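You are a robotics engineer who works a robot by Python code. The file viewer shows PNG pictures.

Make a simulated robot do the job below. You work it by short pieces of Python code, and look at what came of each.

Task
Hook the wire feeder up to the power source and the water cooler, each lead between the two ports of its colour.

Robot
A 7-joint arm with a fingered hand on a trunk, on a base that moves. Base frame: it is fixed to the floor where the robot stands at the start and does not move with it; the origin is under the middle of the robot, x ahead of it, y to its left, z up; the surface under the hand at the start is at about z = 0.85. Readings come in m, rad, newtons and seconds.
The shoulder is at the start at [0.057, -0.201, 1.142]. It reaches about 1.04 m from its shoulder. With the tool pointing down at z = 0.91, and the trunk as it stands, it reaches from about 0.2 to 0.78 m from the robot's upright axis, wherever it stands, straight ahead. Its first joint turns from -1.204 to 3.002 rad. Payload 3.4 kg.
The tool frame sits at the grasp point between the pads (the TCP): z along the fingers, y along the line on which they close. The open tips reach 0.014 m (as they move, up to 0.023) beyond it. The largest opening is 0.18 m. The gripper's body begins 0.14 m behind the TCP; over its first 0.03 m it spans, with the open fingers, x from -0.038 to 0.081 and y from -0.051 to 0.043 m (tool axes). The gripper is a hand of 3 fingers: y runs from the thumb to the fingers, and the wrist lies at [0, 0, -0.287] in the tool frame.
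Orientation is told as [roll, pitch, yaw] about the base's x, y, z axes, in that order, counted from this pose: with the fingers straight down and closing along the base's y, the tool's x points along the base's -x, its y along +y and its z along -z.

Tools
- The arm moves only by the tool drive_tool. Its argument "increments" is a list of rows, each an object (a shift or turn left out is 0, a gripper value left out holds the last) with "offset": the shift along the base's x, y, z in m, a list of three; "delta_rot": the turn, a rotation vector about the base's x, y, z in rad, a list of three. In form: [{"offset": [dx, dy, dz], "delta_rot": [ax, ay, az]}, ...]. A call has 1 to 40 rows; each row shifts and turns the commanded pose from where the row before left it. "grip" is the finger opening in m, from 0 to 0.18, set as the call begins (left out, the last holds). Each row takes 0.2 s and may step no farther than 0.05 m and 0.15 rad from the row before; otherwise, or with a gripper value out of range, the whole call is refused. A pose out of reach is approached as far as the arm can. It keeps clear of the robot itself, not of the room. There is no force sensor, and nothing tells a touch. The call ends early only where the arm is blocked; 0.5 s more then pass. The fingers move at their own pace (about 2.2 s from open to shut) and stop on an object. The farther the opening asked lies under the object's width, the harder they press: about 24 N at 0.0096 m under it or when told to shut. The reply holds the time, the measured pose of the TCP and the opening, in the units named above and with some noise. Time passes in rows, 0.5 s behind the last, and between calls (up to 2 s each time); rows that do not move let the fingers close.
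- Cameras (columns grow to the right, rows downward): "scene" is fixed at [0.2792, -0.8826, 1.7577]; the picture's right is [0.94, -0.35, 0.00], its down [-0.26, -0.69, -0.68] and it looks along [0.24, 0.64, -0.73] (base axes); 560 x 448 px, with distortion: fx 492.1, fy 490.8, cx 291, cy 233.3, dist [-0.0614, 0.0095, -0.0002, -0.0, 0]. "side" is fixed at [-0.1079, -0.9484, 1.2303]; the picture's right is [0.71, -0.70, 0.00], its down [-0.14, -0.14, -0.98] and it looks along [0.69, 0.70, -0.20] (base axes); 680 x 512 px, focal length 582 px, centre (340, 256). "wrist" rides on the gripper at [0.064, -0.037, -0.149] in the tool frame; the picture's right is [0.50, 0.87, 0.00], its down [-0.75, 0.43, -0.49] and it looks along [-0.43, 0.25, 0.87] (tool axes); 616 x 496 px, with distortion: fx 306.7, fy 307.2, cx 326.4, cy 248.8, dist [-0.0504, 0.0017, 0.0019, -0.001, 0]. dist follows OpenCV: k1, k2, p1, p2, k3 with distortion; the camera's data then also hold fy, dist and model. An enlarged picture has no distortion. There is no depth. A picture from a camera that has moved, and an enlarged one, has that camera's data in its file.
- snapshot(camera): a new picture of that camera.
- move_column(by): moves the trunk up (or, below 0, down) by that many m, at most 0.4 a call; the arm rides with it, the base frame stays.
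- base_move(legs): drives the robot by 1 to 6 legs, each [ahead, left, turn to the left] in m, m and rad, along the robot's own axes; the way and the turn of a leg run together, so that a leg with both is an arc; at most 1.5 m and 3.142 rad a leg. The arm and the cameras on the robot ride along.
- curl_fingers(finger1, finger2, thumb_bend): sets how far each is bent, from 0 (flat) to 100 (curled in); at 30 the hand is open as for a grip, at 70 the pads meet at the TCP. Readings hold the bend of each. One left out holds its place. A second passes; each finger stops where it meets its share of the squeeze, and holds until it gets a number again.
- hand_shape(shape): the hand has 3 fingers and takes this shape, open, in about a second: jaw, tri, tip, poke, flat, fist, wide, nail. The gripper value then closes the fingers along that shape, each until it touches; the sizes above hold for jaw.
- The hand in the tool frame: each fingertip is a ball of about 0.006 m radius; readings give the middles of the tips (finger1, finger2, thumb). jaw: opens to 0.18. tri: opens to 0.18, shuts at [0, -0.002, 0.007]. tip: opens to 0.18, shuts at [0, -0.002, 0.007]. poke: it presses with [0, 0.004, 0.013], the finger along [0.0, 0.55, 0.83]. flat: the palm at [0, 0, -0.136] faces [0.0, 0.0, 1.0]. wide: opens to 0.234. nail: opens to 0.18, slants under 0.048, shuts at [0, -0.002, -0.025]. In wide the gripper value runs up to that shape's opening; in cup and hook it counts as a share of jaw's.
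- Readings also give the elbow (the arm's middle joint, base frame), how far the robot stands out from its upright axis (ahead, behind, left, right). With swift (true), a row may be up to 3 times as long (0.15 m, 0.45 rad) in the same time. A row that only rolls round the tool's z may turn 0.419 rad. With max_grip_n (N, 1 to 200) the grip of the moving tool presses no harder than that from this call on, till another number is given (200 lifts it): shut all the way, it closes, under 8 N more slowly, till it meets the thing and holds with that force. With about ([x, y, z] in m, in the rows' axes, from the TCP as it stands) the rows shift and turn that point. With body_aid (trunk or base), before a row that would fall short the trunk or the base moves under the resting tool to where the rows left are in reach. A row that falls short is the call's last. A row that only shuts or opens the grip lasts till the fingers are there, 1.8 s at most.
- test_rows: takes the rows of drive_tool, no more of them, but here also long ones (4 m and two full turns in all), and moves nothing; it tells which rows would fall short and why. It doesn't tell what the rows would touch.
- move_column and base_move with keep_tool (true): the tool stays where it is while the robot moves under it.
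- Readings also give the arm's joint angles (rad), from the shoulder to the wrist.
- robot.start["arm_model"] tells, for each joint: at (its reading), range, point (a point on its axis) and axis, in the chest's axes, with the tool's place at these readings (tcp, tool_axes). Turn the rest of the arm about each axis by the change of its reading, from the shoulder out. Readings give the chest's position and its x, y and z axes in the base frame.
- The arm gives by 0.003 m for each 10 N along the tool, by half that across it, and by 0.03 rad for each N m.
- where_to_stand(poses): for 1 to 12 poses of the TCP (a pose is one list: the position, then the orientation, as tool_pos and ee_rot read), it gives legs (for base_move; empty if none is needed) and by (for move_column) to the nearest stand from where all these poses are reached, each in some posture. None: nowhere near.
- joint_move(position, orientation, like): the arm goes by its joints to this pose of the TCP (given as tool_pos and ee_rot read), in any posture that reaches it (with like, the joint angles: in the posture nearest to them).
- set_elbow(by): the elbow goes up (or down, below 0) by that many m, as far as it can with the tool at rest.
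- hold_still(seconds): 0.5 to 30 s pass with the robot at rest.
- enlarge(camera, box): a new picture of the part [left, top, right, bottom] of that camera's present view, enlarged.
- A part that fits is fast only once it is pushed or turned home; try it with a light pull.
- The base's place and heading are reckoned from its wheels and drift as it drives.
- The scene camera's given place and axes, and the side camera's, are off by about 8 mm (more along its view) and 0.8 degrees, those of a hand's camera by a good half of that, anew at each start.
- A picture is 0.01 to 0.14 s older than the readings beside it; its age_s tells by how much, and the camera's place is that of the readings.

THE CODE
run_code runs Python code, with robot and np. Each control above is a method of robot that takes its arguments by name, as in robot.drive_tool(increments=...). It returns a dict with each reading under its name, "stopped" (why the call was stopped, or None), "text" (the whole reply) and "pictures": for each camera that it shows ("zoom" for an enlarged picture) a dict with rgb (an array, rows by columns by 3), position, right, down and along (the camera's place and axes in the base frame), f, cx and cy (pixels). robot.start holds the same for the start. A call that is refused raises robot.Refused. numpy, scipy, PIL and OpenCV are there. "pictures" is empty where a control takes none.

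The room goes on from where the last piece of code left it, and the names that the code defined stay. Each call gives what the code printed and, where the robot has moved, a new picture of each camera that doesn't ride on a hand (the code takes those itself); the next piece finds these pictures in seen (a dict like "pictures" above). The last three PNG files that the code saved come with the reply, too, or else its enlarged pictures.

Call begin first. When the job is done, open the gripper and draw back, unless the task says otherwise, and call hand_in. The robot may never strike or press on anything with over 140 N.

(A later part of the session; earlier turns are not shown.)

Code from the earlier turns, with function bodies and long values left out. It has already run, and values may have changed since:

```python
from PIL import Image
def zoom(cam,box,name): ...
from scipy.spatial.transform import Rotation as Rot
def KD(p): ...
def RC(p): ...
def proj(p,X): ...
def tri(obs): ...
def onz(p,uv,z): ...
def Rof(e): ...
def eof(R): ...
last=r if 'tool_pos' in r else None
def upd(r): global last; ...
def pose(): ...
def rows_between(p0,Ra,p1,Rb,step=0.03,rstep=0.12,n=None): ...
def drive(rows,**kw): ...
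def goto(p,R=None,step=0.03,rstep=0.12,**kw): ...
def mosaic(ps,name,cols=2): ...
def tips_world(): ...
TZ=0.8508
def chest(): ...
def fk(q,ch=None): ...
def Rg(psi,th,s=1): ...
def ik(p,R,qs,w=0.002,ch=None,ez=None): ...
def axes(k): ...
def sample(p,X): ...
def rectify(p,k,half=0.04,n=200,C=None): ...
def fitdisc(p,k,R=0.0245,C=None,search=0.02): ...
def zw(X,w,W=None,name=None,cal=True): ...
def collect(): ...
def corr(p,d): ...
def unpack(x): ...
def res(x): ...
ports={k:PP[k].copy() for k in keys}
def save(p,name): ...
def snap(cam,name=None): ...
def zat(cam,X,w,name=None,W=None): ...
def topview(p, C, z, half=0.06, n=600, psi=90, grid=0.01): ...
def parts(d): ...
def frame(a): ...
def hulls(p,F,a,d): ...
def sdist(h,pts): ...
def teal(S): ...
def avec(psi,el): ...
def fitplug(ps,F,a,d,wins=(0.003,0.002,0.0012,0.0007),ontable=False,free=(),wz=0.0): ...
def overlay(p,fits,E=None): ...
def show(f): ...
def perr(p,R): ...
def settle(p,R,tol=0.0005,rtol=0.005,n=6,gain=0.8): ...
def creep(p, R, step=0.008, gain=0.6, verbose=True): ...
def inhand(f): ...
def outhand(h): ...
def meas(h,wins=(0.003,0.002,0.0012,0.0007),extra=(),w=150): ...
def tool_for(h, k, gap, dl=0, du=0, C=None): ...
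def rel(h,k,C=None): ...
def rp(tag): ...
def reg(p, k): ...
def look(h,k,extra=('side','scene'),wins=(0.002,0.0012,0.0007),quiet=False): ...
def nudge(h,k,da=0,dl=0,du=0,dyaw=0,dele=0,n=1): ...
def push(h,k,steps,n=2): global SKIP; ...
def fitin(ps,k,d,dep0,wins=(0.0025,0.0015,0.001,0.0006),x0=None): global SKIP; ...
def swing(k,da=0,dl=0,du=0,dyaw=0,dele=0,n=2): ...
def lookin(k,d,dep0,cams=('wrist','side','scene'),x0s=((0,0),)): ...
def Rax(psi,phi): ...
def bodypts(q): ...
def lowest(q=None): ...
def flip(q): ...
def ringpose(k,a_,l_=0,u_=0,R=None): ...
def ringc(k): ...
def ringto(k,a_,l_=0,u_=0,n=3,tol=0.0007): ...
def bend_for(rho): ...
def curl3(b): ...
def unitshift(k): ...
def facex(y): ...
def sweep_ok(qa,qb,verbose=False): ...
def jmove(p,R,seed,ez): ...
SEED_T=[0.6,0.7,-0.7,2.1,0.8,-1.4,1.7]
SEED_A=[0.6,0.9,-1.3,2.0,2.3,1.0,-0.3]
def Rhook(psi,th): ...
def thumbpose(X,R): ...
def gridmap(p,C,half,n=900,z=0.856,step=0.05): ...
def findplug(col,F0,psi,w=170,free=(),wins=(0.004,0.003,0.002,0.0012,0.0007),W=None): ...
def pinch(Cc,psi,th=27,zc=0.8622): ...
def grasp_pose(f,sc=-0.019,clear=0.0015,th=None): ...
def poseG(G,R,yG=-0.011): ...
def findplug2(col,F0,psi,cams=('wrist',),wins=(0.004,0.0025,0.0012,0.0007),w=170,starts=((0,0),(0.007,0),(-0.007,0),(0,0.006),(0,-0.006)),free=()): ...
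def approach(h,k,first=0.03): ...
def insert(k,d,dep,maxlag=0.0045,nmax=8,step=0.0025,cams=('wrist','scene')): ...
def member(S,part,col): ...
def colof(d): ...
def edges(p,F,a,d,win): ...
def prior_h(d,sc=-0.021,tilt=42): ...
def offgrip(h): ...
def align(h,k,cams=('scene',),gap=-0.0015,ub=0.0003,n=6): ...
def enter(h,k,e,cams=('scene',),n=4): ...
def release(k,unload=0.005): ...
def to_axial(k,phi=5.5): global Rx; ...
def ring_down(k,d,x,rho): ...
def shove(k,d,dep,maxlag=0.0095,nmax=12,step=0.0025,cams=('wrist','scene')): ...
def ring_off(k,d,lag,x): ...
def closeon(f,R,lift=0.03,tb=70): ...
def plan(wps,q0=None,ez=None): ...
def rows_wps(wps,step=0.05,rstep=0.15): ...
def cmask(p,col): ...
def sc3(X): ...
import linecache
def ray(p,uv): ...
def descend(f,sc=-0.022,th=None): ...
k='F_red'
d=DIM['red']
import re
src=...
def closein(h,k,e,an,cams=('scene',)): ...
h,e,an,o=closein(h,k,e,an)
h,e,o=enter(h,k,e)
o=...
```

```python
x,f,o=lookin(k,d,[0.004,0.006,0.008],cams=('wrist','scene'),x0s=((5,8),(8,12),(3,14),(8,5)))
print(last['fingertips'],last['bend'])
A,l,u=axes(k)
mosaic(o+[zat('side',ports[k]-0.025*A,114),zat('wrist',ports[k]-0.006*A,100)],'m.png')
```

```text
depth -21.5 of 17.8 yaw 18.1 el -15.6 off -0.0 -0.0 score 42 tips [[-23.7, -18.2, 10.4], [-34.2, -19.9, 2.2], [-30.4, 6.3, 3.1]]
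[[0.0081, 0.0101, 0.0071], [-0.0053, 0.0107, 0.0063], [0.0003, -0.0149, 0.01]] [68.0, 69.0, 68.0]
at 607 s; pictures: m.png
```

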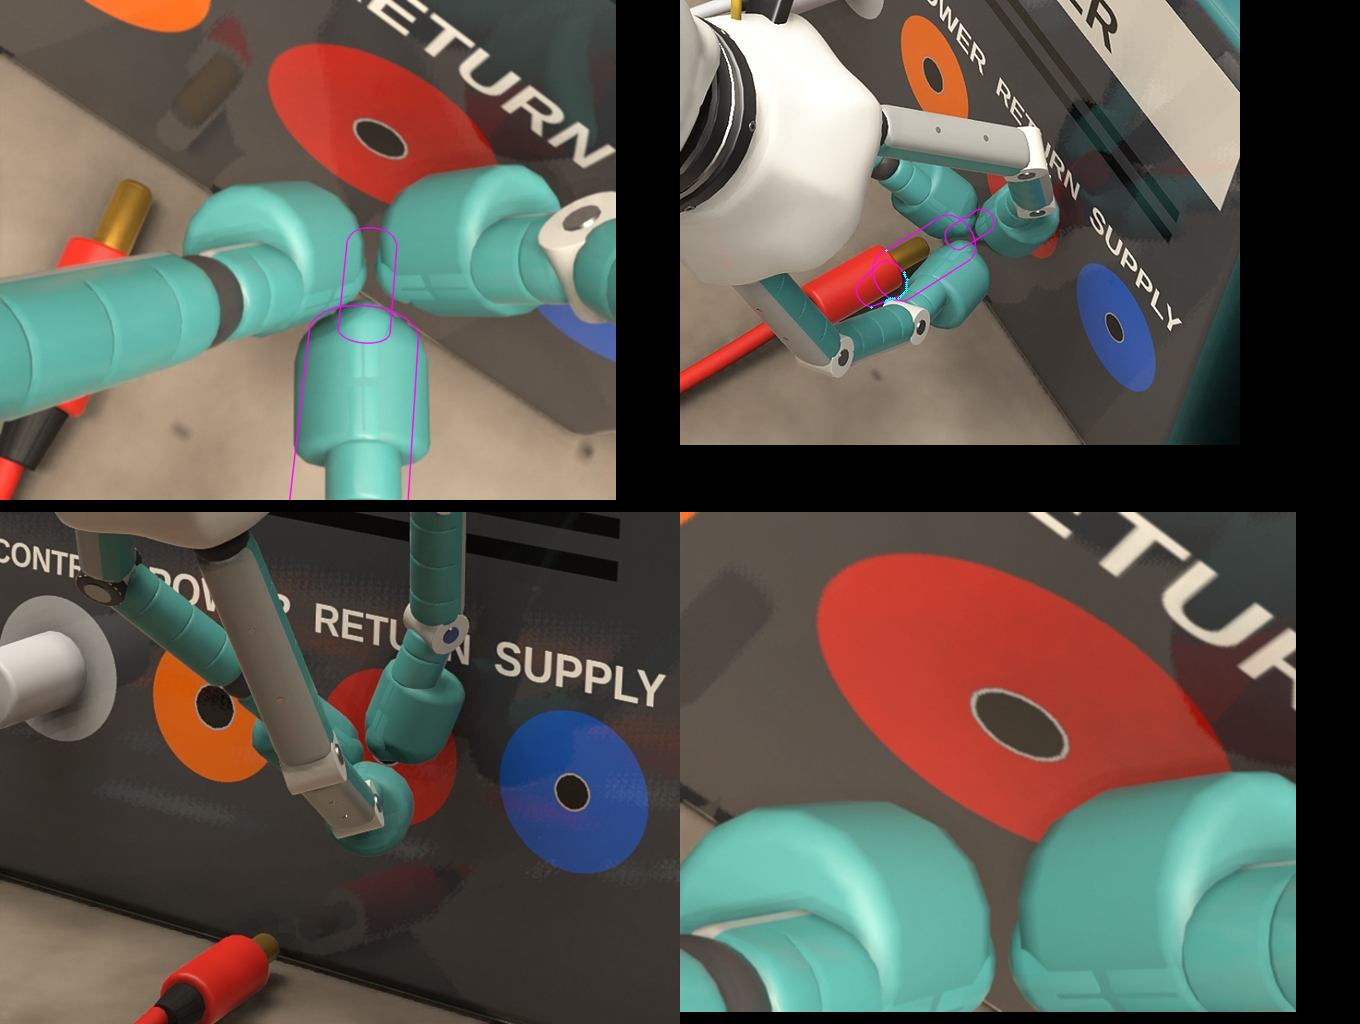

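```python
S=snap('scene');T=snap('side');W=snap('wrist');mosaic([S,T,W],'m.png')
```

```text
at 607 s; pictures: m.png
```

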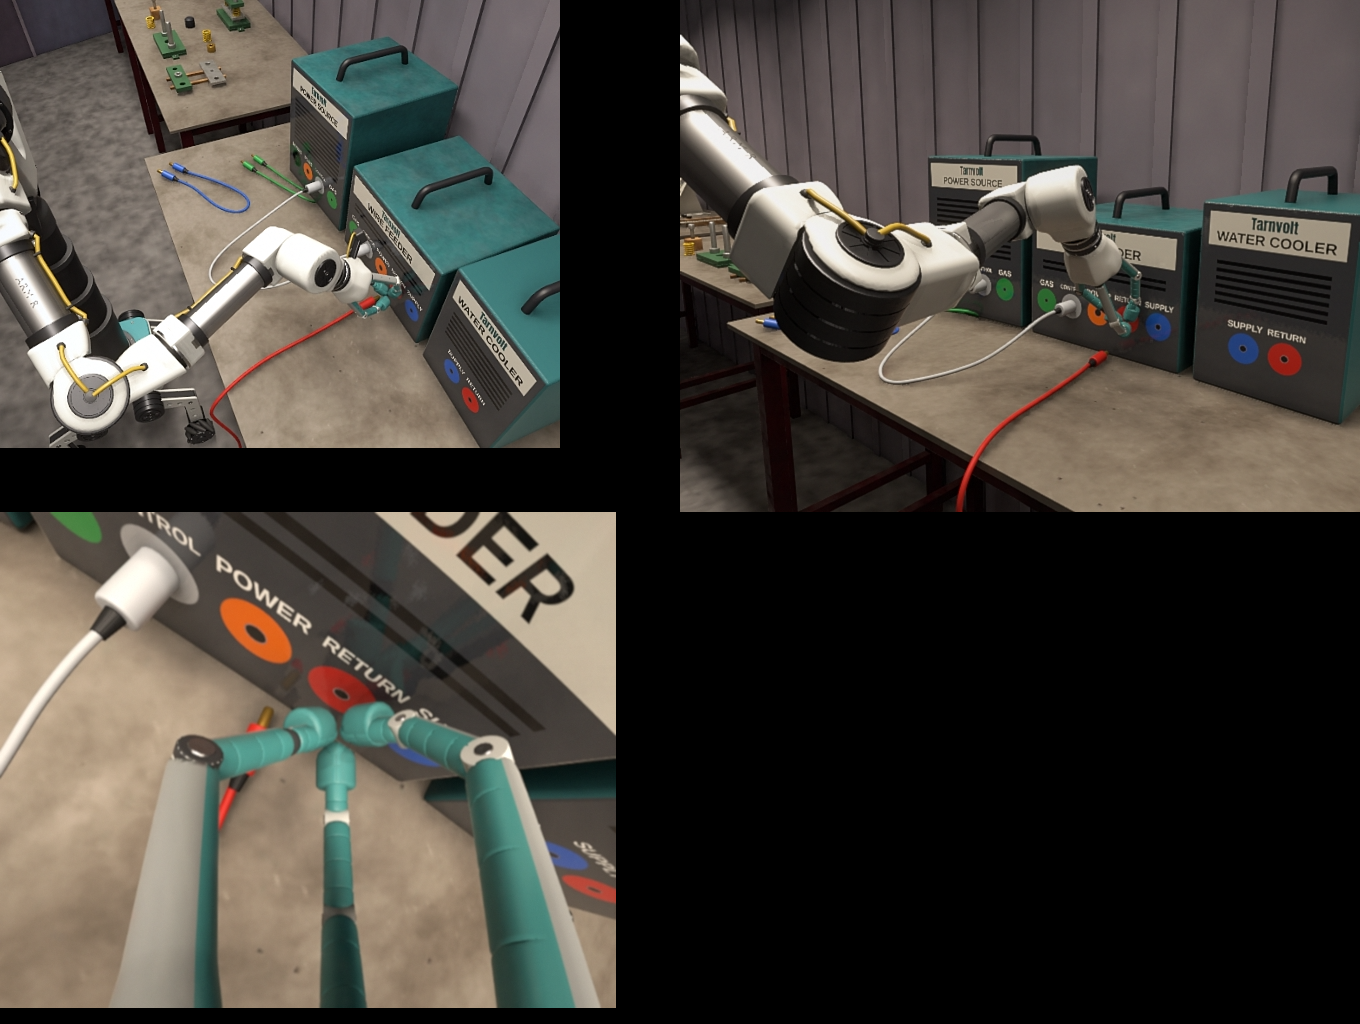

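```python
goto([0.635,-0.385,0.925],Rg(8,38),step=0.01)
upd(robot.curl_fingers(finger1=66,finger2=66,thumb_bend=55));upd(robot.curl_fingers(finger1=70,finger2=70,thumb_bend=57));upd(robot.hold_still(seconds=0.5));print(last['fingertips'])
W=snap('wrist');Image.fromarray(gridmap(W,(0.63,-0.38),0.07,z=0.86,step=0.02)).save('g.png')
f,o=findplug2('red',(0.665,-0.367),10,cams=('wrist','side'),w=190)
mosaic(o,'m.png');print(lowest())
```

```text
at [ 0.6361 -0.3876  0.9248] err [ 0.0011 -0.0026 -0.0002] rot err 0.011 open 0.0002
[[0.0058, 0.0032, 0.0082], [-0.0059, 0.0042, 0.0077], [0.0006, -0.038, 0.0082]]
F [ 0.665  -0.365   0.8601] psi 11.7 el -0.0 n [220, 172] med 0.09 {'r': 0.0088, 'Lb': 0.0364, 'rp': 0.0042, 'Lp': 0.0178, 'rb0': 0.0065, 'rb1': 0.0045, 'Lboot': 0.0133, 'id': 2.0}
{'elbow': 0.163, 'wrist': 0.231, 'fore': 0.228}
at 611 s; pictures: scene, side, g.png, m.png
```

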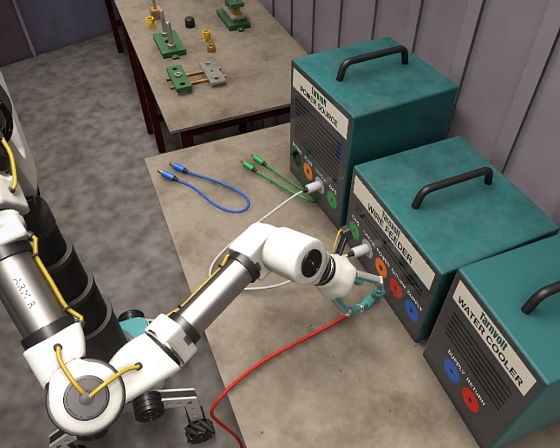

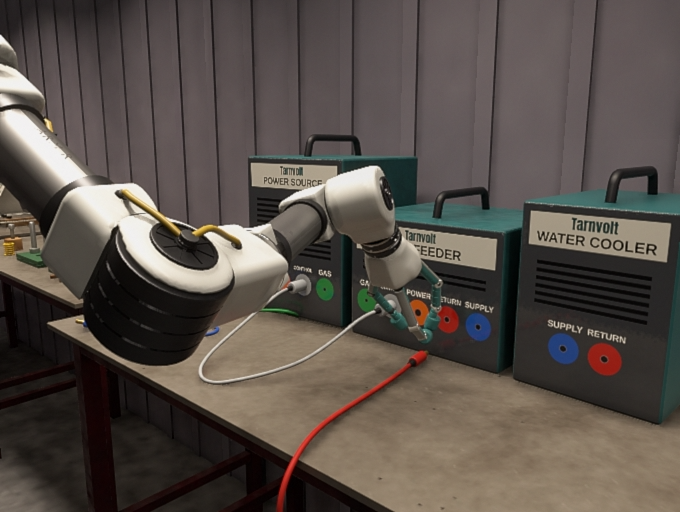

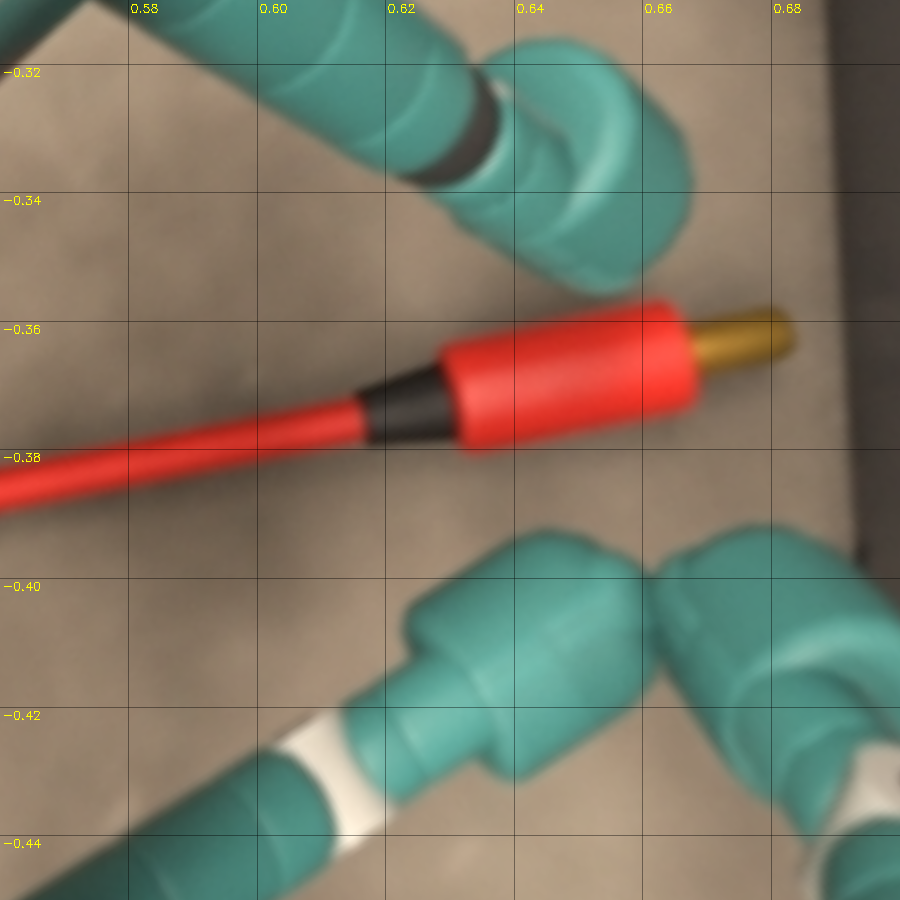

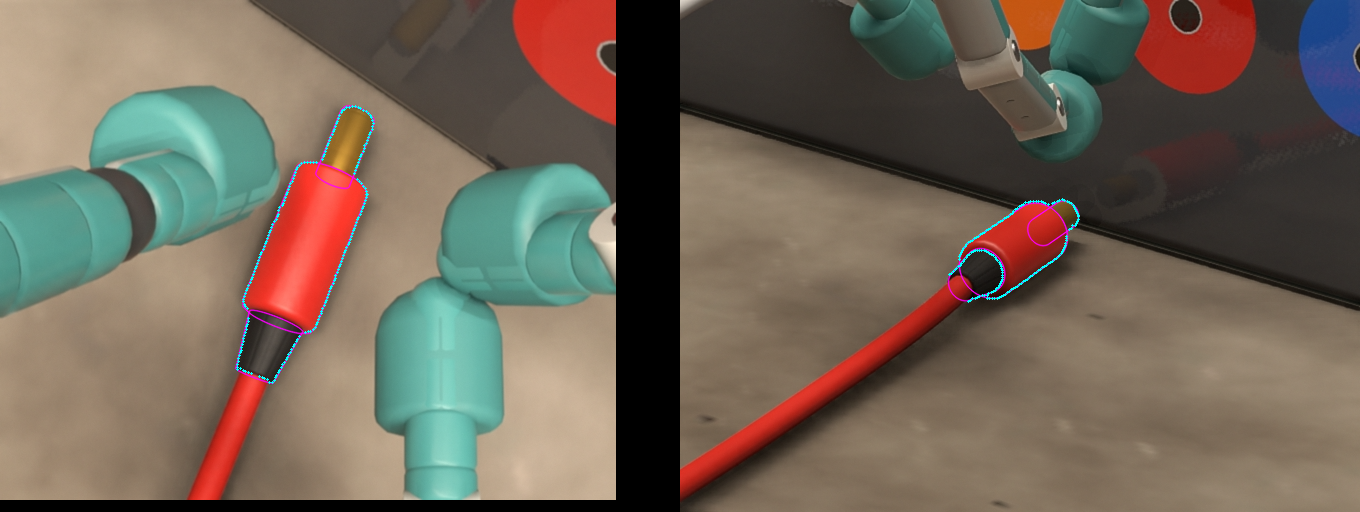

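```python
def grasp_low(f,sc=-0.022,clear=0.0018,th=38,roll=4.5,dyaw=2,zlow=0.0058):
    ft=np.array(last['fingertips']);a=avec(np.radians(f['psi']),0);l_=np.array([-a[1],a[0],0]);r=f['d']['r']
    R=Rot.from_rotvec(-np.radians(roll)*a).as_matrix()@Rg(f['psi']+dyaw,th)
    T=ft@R.T;m=T[:2].mean(0);p=f['F']+sc*a-(r+0.0065+clear)*l_-m
    p[2]=max(TZ+zlow-T[:,2].min(),TZ+r-m[2]-0.0005)
    return p,R
def tips_rel(f):
    a=avec(np.radians(f['psi']),0);l_=np.array([-a[1],a[0],0]);F=f['F'].copy();F[2]=TZ+f['d']['r']
    return ((tips_world()-F)@np.array([a,l_,[0,0,1]]).T*1000).round(1).tolist()
def descend(f,**kw):
    pg,R=grasp_low(f,**kw)
    goto(pg+[0,0,0.026],R,step=0.015)
    ok=creep(pg,R,step=0.007,verbose=False);print(ok,tips_rel(f))
    settle(pg,R,tol=0.0008,n=2,gain=0.6);print('tips a,l,u',tips_rel(f),last['fingertips'],lowest())
    return pg,R
pg,R=descend(f)
mosaic([zat('wrist',f['F']-0.02*f['a'],200),zat('side',f['F']-0.02*f['a'],114)],'m.png')
```

```text
at [ 0.6428 -0.3838  0.8923] err [ 0.0016 -0.0005  0.0004] rot err 0.004 open 0.027
True [[-16.5, -16.5, 3.0], [-25.7, -17.4, -3.0], [-23.2, 23.4, -2.7]]
settled 1 err mm [ 0.9 -0.5  0.3] rot [0.001 0.001 0.001]
tips a,l,u [[-18.0, -15.5, 3.3], [-28.0, -16.7, -2.7], [-25.8, 25.9, -2.4]] [[0.0058, 0.0032, 0.0082], [-0.0058, 0.0035, 0.0069], [-0.0007, -0.0388, 0.0062]] {'elbow': 0.144, 'wrist': 0.173, 'fore': 0.171}
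at 618 s; pictures: scene, side, m.png
```

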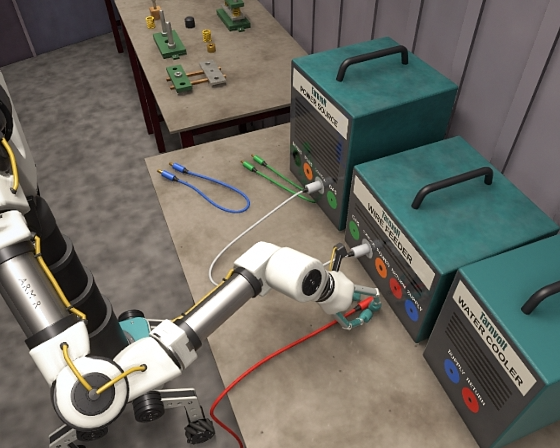

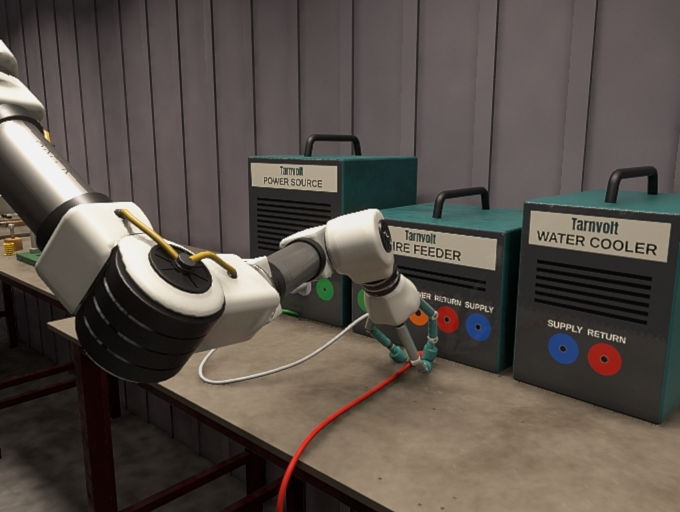

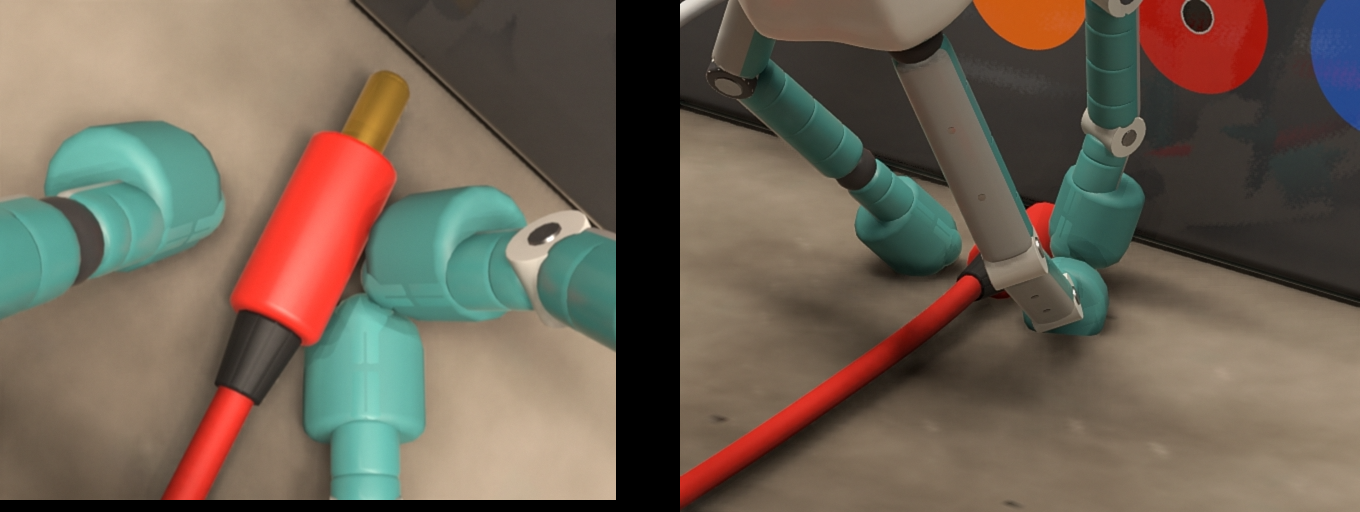

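```python
def closeon(f,R,lift=0.03,tb=65,extra=('scene',)):
    upd(robot.curl_fingers(thumb_bend=tb));upd(robot.hold_still(seconds=0.5));print(last['fingertips'],last['bend'],tips_rel(f))
    h=inhand(f);ft=np.array(last['fingertips']);h['F'][1]=(ft[:2,1].mean()+ft[2,1])/2
    p,_=pose();goto(p+[0,0,lift],R,step=0.008)
    h,f2,o=meas(h,w=170,extra=extra);print('offgrip',offgrip(h),last['fingertips'],last['bend']);gripgeo(h)
    return h,o
def gripgeo(h):
    ft=np.array(last['fingertips']);a=h['a'];n=np.array([a[2],0,-a[0]]);n/=np.linalg.norm(n);l_=np.cross(n,a)
    v=(ft-h['F'])@np.array([a,l_,n]).T*1000;print('  tips in plug frame',v.round(1).tolist(),'angles',np.degrees(np.arctan2(v[:,2],abs(v[:,1]))).round(0),'dist',np.hypot(v[:,1],v[:,2]).round(1))
h,o=closeon(f,R)
mosaic(o+[zat('side',outhand(h)[0],114)],'m.png')
```

```text
[[0.0066, 0.0038, 0.007], [-0.0058, 0.0035, 0.0069], [-0.0003, -0.0245, 0.0102]] [70.0, 70.0, 65.0] [[-17.4, -14.8, 7.9], [-27.3, -15.4, 0.4], [-21.8, 12.8, -1.1]]
at [ 0.6393 -0.3851  0.8942] err [-0.0014 -0.0037 -0.0045] rot err 0.006 open 0.014
plug F [ 0.6655 -0.3684  0.8879] psi 9.1 el 5.8 n [189, 103] med 0.07 | in hand [ 20.  -10.4  22.4] tilt 32.2 skew 5.2
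offgrip (np.float64(-23.3), np.float64(-2.3)) [[0.0058, 0.0048, 0.008], [-0.0052, 0.003, 0.0066], [-0.0003, -0.0245, 0.0102]] [70.0, 70.0, 65.0]
  tips in plug frame [[-18.2, -16.9, 4.6], [-28.4, -16.0, -0.1], [-24.9, 11.9, -0.5]] angles [15. -0. -2.] dist [17.5 16.  11.9]
at 621 s; pictures: scene, side, m.png
```

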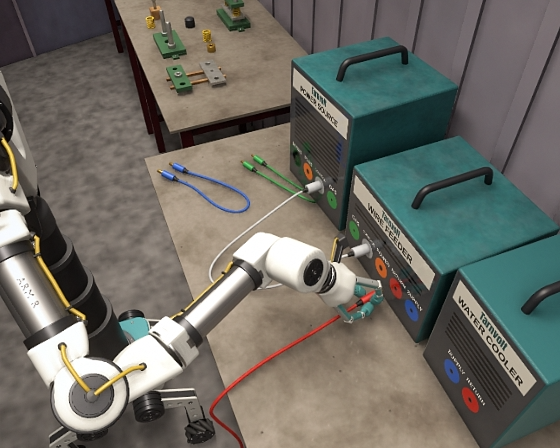

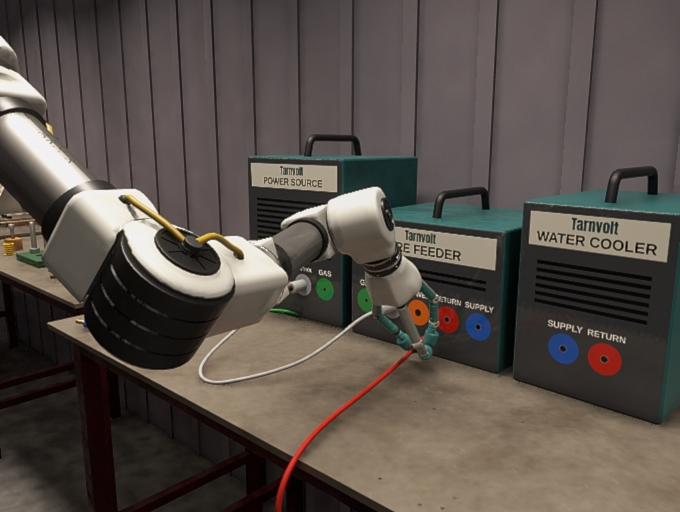

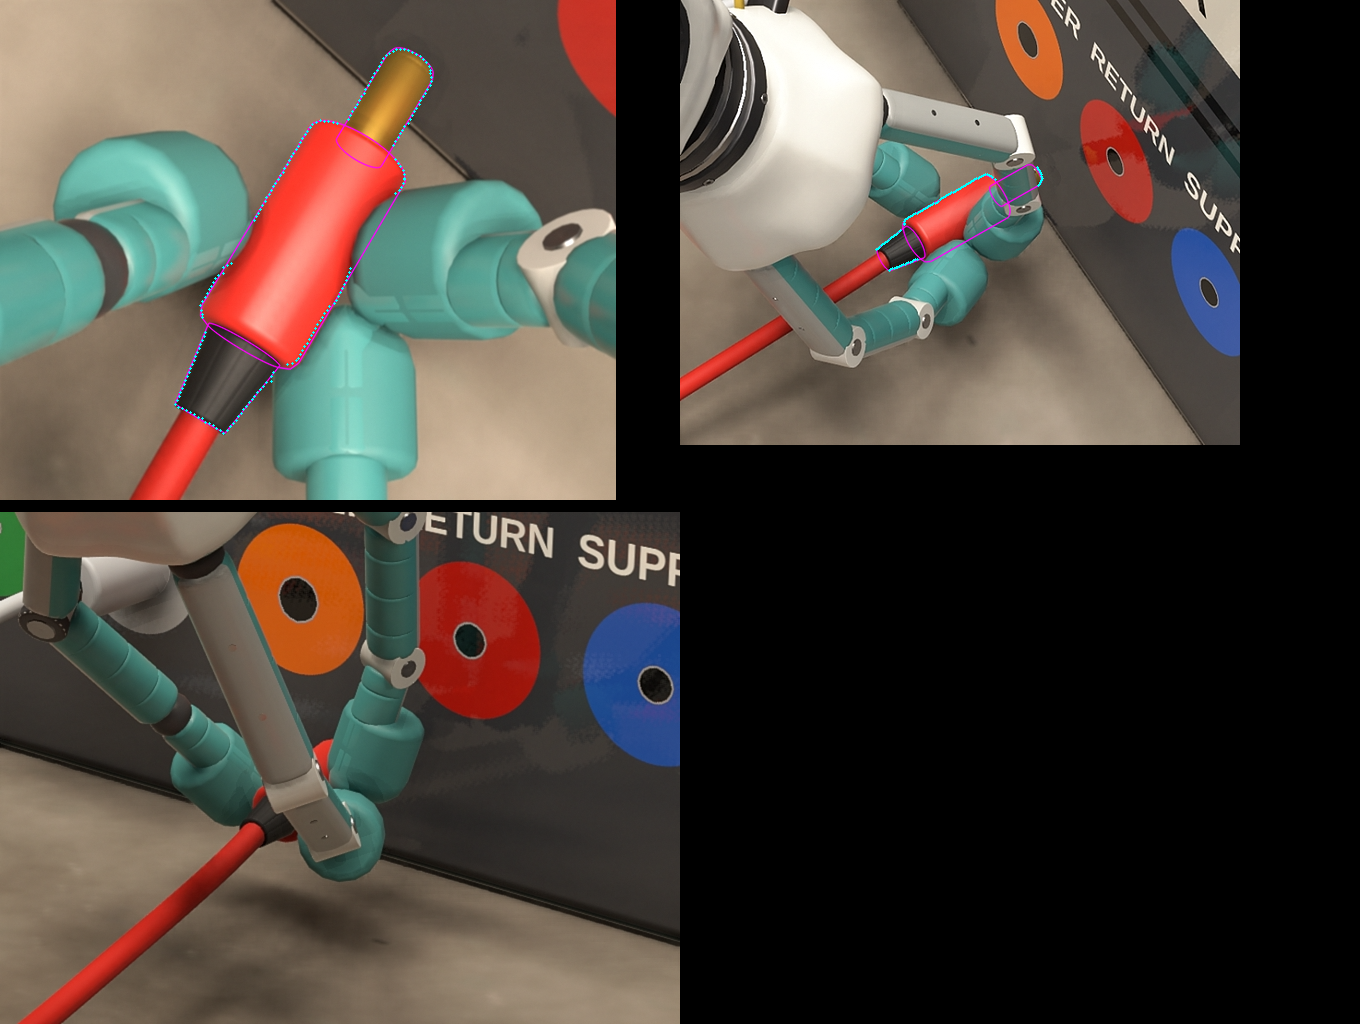

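```python
p1,R1=tool_for(h,k,0.02);goto(p1,R1,step=0.012,rstep=0.05)
h,e,an,o=look(h,k,extra=('scene',),wins=(0.004,0.003,0.002,0.0012,0.0007));gripgeo(h)
if np.degrees(np.arctan2(h['a'][2],h['a'][0]))>24:
    h,e,an,o=closein(h,k,e,an);gripgeo(h)
mosaic(o+[zat('side',ports[k]-0.02*axes(k)[0],114)],'m.png')
```

```text
at [ 0.6307 -0.4061  0.935 ] err [0.0002 0.0028 0.0012] rot err 0.002 open 0.014
tip a,l,u [-20.9   2.5   8.6] yaw,el [ 0.5 10.4] n [178, 103] shift [-0.3  2.6  0.3] | in hand [21.2 -7.5 18.5] tilt 21.9 skew 4.5
  tips in plug frame [[-17.2, -13.6, 4.0], [-28.0, -12.7, 1.2], [-24.3, 15.2, -0.3]] angles [16.  5. -1.] dist [14.2 12.7 15.2]
at 622 s; pictures: scene, side, m.png
```

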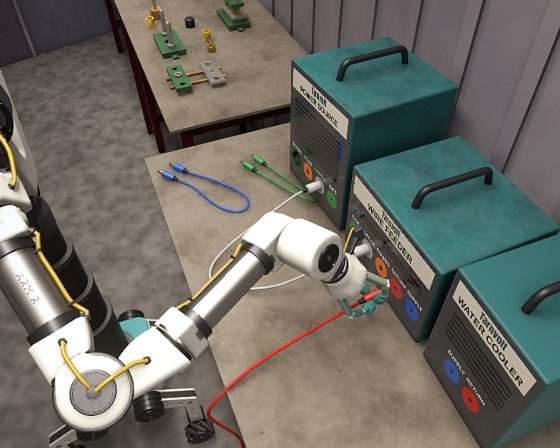

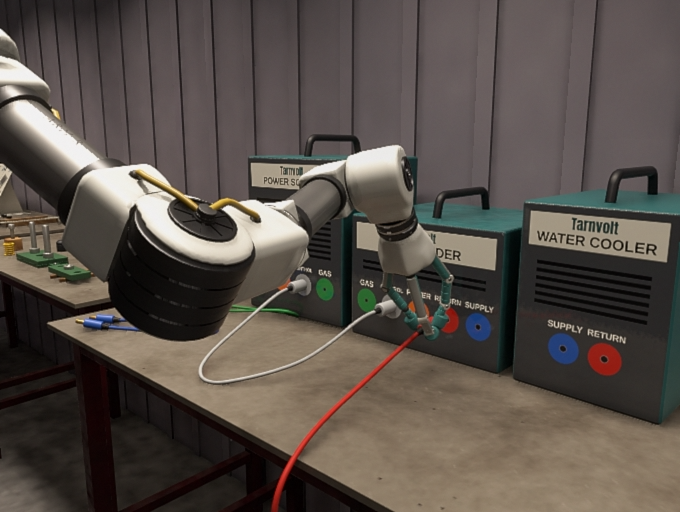

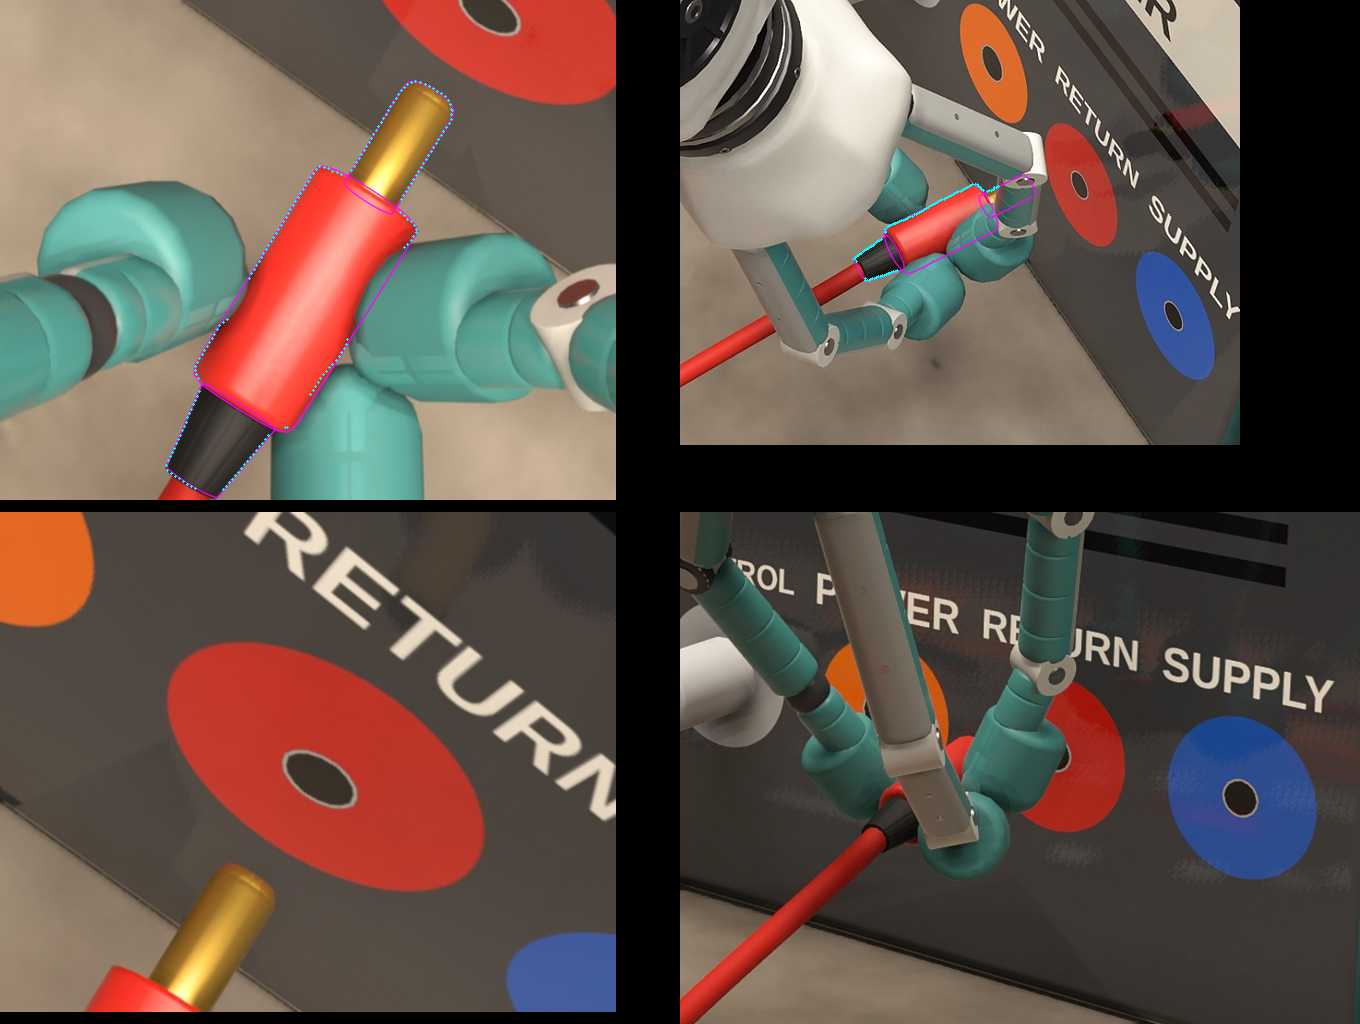

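```python
h,e,an,o=look(h,k,extra=('scene',),wins=(0.004,0.003,0.002,0.0012,0.0007))
nudge(h,k,-0.009-e[0],-e[1],-e[2]-0.001,-an[0],0,n=3)
h,e,an,o=align(h,k,gap=-0.002,ub=-0.0002);gripgeo(h)
mosaic(o+[zat('side',ports[k]-0.02*axes(k)[0],114)],'m.png')
```

```text
tip a,l,u [-20.8   2.5   8.5] yaw,el [ 0.5 10.4] n [187, 104] shift [-0.3  2.6  0.3] | in hand [21.1 -7.5 18.6] tilt 21.8 skew 4.5
tip a,l,u [-7.6 -0.6 -2.8] yaw,el [0.8 9.4] n [175, 105] shift [-0.2  0.9 -0.2] | in hand [21.4 -9.3 19.7] tilt 22.6 skew 3.8
tip a,l,u [-3.8 -0.2  0. ] yaw,el [0.8 9.7] n [162, 105] shift [-0.3  1.6 -0.1] | in hand [20.6 -8.2 18.3] tilt 22.3 skew 3.7
tip a,l,u [-2.4 -0.2  0.6] yaw,el [0.8 9.9] n [165, 104] shift [-1.4  1.  -0.1] | in hand [ 22.5 -10.4  19.3] tilt 22.2 skew 3.7
tip a,l,u [-2.1 -0.2  0.2] yaw,el [ 0.7 10.1] n [160, 104] shift [-0.2  1.6  0. ] | in hand [21.1 -8.5 18.6] tilt 21.8 skew 3.8
  tips in plug frame [[-17.2, -14.5, 4.2], [-28.0, -13.4, 1.4], [-24.0, 14.4, -0.1]] angles [16.  6. -1.] dist [15.1 13.5 14.4]
at 626 s; pictures: scene, side, m.png
```

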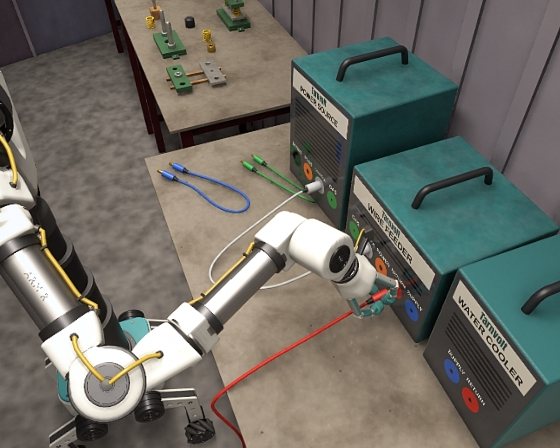

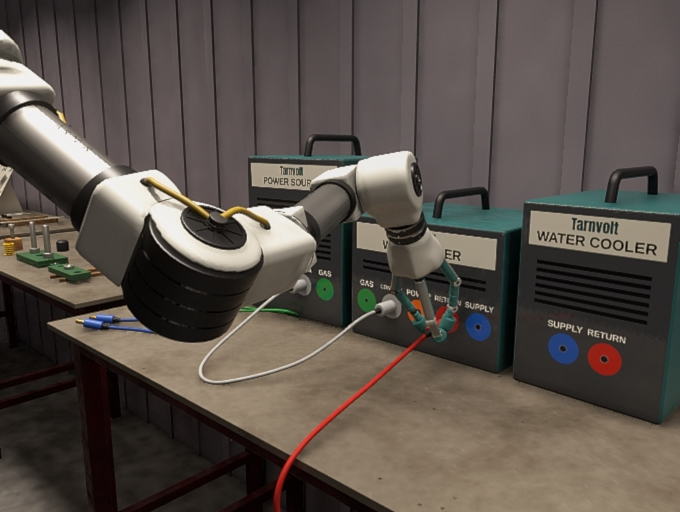

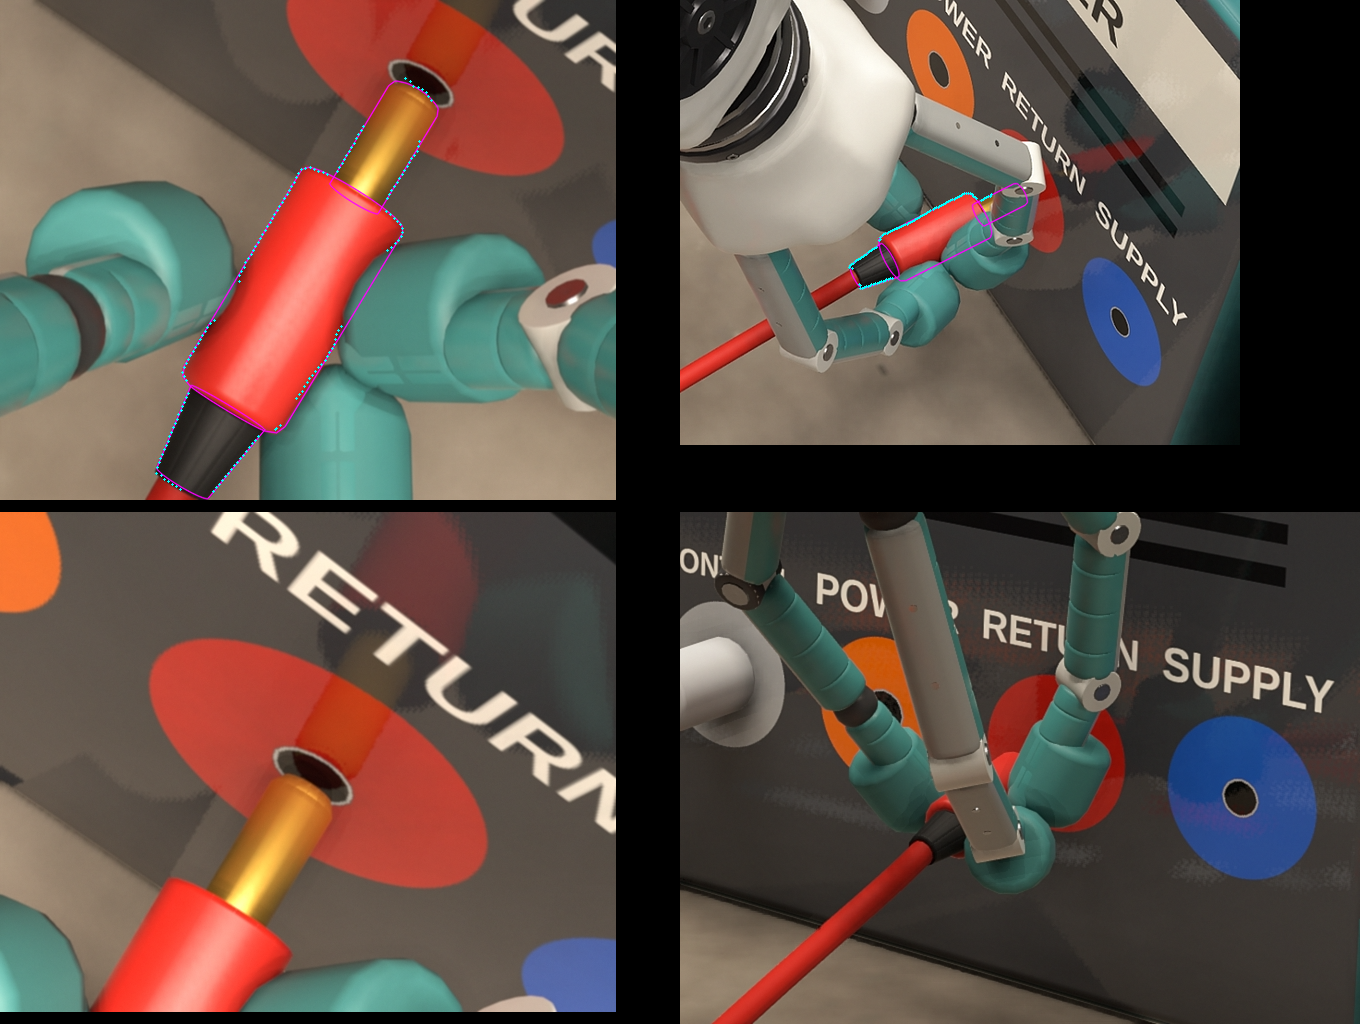

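```python
h,e,o=enter(h,k,e);gripgeo(h)
A,l,u=axes(k)
def tipgeo(f):
    return gripgeo(inhand(f))
x=np.array([e[0],0.01,np.radians(10),0,0])
def level(k,d,x,n=5,tgt=0.0045,cams=('wrist','scene')):
    o=None
    for i in range(n):
        arm=d['Lp']-x[0]+0.023
        swing(k,da=np.clip(0.6*(tgt-x[0]),0,0.0015),dl=np.clip(0.6*x[1]*arm,-.0015,.0015),du=np.clip(0.7*x[2]*arm,-.002,.002),n=2)
        x,f,o=lookin(k,d,[x[0],x[0]+0.0015],cams=cams,x0s=(np.degrees(x[1:3]),np.degrees(x[1:3])*0.6));tipgeo(f)
        if abs(x[2])<np.radians(2) and abs(x[1])<np.radians(2): break
        if np.hypot(x[3],x[4])>0.0015 or x[0]<0.0005: print('lost?');break
    return x,o
if e[0]>0.001: x,o=level(k,d,x)
mosaic(o,'m.png')
```

```text
cmd 2.0 moved [ 1.4 -0.9 -0.3] tip a,l,u [-0.8 -0.3  0.2] yaw,el [0.8 9.9] n [172, 105] shift [ 0.3  1.3 -0.1] | in hand [20.9 -9.8 18. ] tilt 22.0 skew 3.7
cmd 4.0 moved [ 3.2 -0.5 -0.6] tip a,l,u [1.1 0.3 0.6] yaw,el [ 0.9 10.2] n [172, 104] shift [-1.   1.8 -0.4] | in hand [22.6 -9.3 18. ] tilt 21.7 skew 3.7
cmd 6.0 moved [ 5.3 -0.1  0.4] tip a,l,u [3.2 0.4 1.2] yaw,el [ 0.7 11.2] n [156, 105] shift [-1.6  1.2 -0.4] | in hand [22.8 -9.5 18.9] tilt 20.7 skew 3.8
  tips in plug frame [[-18.7, -15.6, 4.2], [-29.6, -14.5, 1.6], [-25.6, 13.3, -0.1]] angles [15.  6. -0.] dist [16.1 14.6 13.3]
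depth 3.8 of 17.8 yaw 0.4 el 9.8 off 0.4 0.7 score 178 tips [[-31.4, -16.7, -1.1], [-41.6, -15.7, -5.8], [-37.8, 12.2, -6.0]]
  tips in plug frame [[-17.4, -16.8, 3.9], [-28.2, -15.8, 1.0], [-24.3, 12.0, -0.5]] angles [13.  4. -2.] dist [17.3 15.8 12.1]
depth 3.5 of 17.8 yaw -1.0 el 6.6 off 0.4 0.7 score 200 tips [[-30.9, -14.7, 1.1], [-41.1, -13.7, -3.6], [-37.4, 14.2, -3.8]]
  tips in plug frame [[-16.1, -15.6, 4.2], [-26.8, -14.9, 0.8], [-23.6, 13.1, -0.4]] angles [15.  3. -2.] dist [16.2 14.9 13.1]
depth 3.6 of 17.8 yaw 0.9 el 4.9 off 0.2 0.6 score 195 tips [[-29.2, -17.1, 3.6], [-39.4, -16.1, -1.1], [-35.7, 11.8, -1.3]]
  tips in plug frame [[-15.0, -16.7, 5.7], [-25.5, -15.6, 1.9], [-21.4, 12.2, 0.9]] angles [19.  7.  4.] dist [17.7 15.8 12.2]
depth -26.3 of 17.8 yaw 9.3 el 47.9 off -0.0 -0.0 score 55 tips [[-29.9, -14.1, 5.5], [-41.3, -13.9, 0.2], [-37.0, 10.1, 0.5]]
  tips in plug frame [[26.9, -10.6, 26.8], [15.4, -8.8, 31.6], [21.1, 14.4, 27.0]] angles [68. 74. 62.] dist [28.8 32.8 30.6]
lost?
at 631 s; pictures: scene, side, m.png
```

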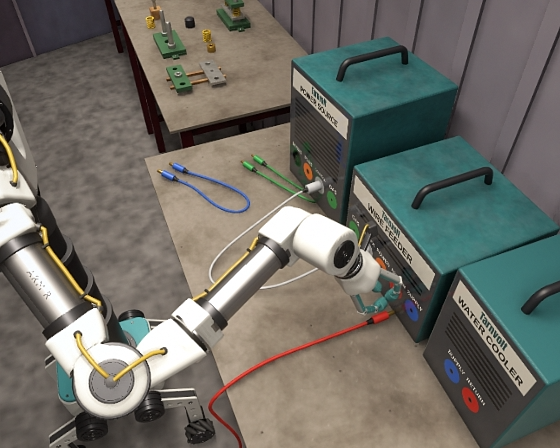

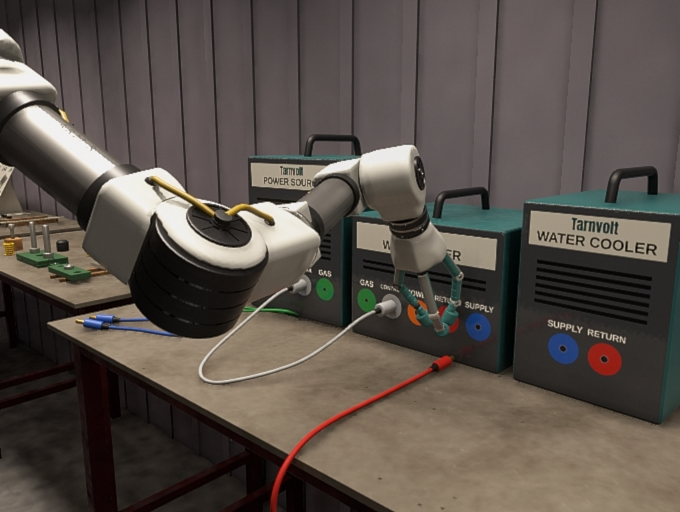

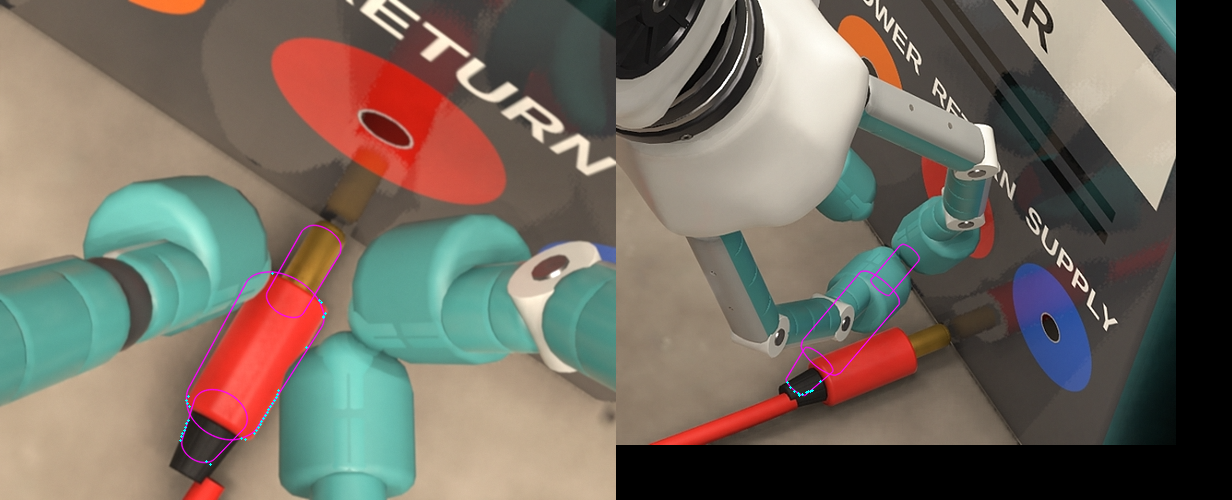

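```python
goto([0.60,-0.41,0.97],None,step=0.015)
print(SEED_A,SEED_T,last['joint angles'])
for nm,seed in (('A',SEED_A),('T',SEED_T)):
  for ez in (1.08,1.2,1.33):
    print(nm,ez);q=np.array(seed,float)
    for p,psi,phi in (([0.645,-0.39,0.93],3,8),([0.645,-0.39,0.93],3,20),([0.645,-0.41,0.865],5,30),([0.645,-0.41,0.865],5,38)):
        q,e,_=ik(np.array(p),Rax(psi,phi),q,ez=ez);print('  ',phi,q.round(2),'%.4f'%e,lowest(q),bodypts(q)['elbow'].round(2))
```

```text
at [ 0.6015 -0.4102  0.9696] err [ 0.0015 -0.0002 -0.0004] rot err 0.000 open 0.0116
[0.6, 0.9, -1.3, 2.0, 2.3, 1.0, -0.3] [0.6, 0.7, -0.7, 2.1, 0.8, -1.4, 1.7] [0.283, 1.084, -0.349, 2.023, 0.894, -1.227, 2.021]
A 1.08
   8 [-0.09  0.9  -0.18  1.82  2.67  0.26 -0.75] 0.0001 {'elbow': 0.136, 'wrist': 0.049, 'fore': 0.128} [ 0.03 -0.5   1.08]
   20 [ 0.27  1.19 -0.69  1.87  2.84  0.48 -0.58] 0.0131 {'elbow': 0.232, 'wrist': 0.091, 'fore': 0.169} [ 0.08 -0.56  1.18]
   30 [ 0.85  1.23 -1.43  1.71  2.84  0.41 -0.35] 0.0175 {'elbow': 0.279, 'wrist': 0.067, 'fore': 0.14} [ 0.14 -0.56  1.23]
   38 [ 1.59  1.1  -2.34  1.71  2.84  0.44  0.01] 0.0249 {'elbow': 0.362, 'wrist': 0.094, 'fore': 0.157} [ 0.21 -0.54  1.31]
A 1.2
   8 [ 0.6   1.22 -1.26  1.88  2.28  0.72  0.03] 0.0000 {'elbow': 0.254, 'wrist': 0.049, 'fore': 0.12} [ 0.12 -0.56  1.2 ]
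   20 [ 0.56  1.26 -1.04  1.89  2.84  0.53 -0.45] 0.0022 {'elbow': 0.27, 'wrist': 0.105, 'fore': 0.182} [ 0.11 -0.56  1.22]
   30 [ 1.17  1.22 -1.81  1.73  2.84  0.45 -0.23] 0.0072 {'elbow': 0.311, 'wrist': 0.079, 'fore': 0.15} [ 0.17 -0.56  1.26]
   38 [ 1.73  1.01 -2.55  1.73  2.84  0.48  0.14] 0.0144 {'elbow': 0.39, 'wrist': 0.106, 'fore': 0.164} [ 0.24 -0.52  1.34]
A 1.33
   8 [ 1.56  1.   -2.55  1.87  2.36  1.14  0.43] 0.0011 {'elbow': 0.353, 'wrist': 0.051, 'fore': 0.104} [ 0.24 -0.52  1.3 ]
   20 [ 1.72  1.08 -2.52  1.93  2.62  0.84  0.22] 0.0000 {'elbow': 0.384, 'wrist': 0.108, 'fore': 0.168} [ 0.22 -0.54  1.33]
   30 [ 1.68  1.02 -2.55  1.78  2.68  0.64  0.26] 0.0002 {'elbow': 0.379, 'wrist': 0.088, 'fore': 0.144} [ 0.24 -0.52  1.32]
   38 [ 1.74  1.02 -2.55  1.73  2.84  0.47  0.13] 0.0142 {'elbow': 0.391, 'wrist': 0.108, 'fore': 0.166} [ 0.24 -0.52  1.34]
T 1.08
   8 [-0.14  0.53 -0.07  1.6  -0.78 -0.02  2.35] 0.0054 {'elbow': 0.049, 'wrist': 0.056, 'fore': 0.008} [ 0.   -0.4   0.99]
   20 [-0.06  0.91 -0.4   1.74 -0.45 -0.34  2.41] 0.0000 {'elbow': 0.134, 'wrist': 0.107, 'fore': 0.062} [ 0.03 -0.5   1.08]
   30 [ 0.01  0.91 -0.46  1.69  0.03 -0.37  1.96] 0.0001 {'elbow': 0.135, 'wrist': 0.088, 'fore': 0.057} [ 0.05 -0.5   1.08]
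   38 [ 0.06  0.9  -0.42  1.77  0.37 -0.61  1.65] 0.0000 {'elbow': 0.135, 'wrist': 0.121, 'fore': 0.107} [ 0.06 -0.5   1.08]
T 1.2
   8 [-0.1   0.8  -0.28  1.61 -1.15 -0.21  2.98] 0.0213 {'elbow': 0.107, 'wrist': 0.075, 'fore': 0.029} [ 0.02 -0.48  1.05]
   20 [ 0.17  1.14 -0.78  1.7  -0.76 -0.41  2.98] 0.0043 {'elbow': 0.208, 'wrist': 0.113, 'fore': 0.07} [ 0.07 -0.55  1.15]
   30 [ 0.41  1.18 -1.1   1.57 -0.63 -0.31  2.98] 0.0023 {'elbow': 0.228, 'wrist': 0.09, 'fore': 0.052} [ 0.1  -0.55  1.17]
   38 [ 0.62  1.22 -1.32  1.68 -0.12 -0.38  2.59] 0.0001 {'elbow': 0.254, 'wrist': 0.121, 'fore': 0.084} [ 0.12 -0.56  1.2 ]
T 1.33
   8 [-0.06  0.92 -0.42  1.65 -1.04 -0.32  2.98] 0.0305 {'elbow': 0.138, 'wrist': 0.086, 'fore': 0.041} [ 0.03 -0.5   1.08]
   20 [ 0.29  1.2  -0.94  1.74 -0.69 -0.46  2.98] 0.0139 {'elbow': 0.23, 'wrist': 0.124, 'fore': 0.082} [ 0.08 -0.56  1.18]
   30 [ 0.55  1.21 -1.28  1.61 -0.56 -0.34  2.98] 0.0115 {'elbow': 0.248, 'wrist': 0.101, 'fore': 0.064} [ 0.11 -0.56  1.19]
   38 [ 1.13  1.24 -1.93  1.64 -0.34 -0.36  2.98] 0.0059 {'elbow': 0.305, 'wrist': 0.128, 'fore': 0.095} [ 0.15 -0.56  1.25]
at 634 s; pictures: scene, side
```

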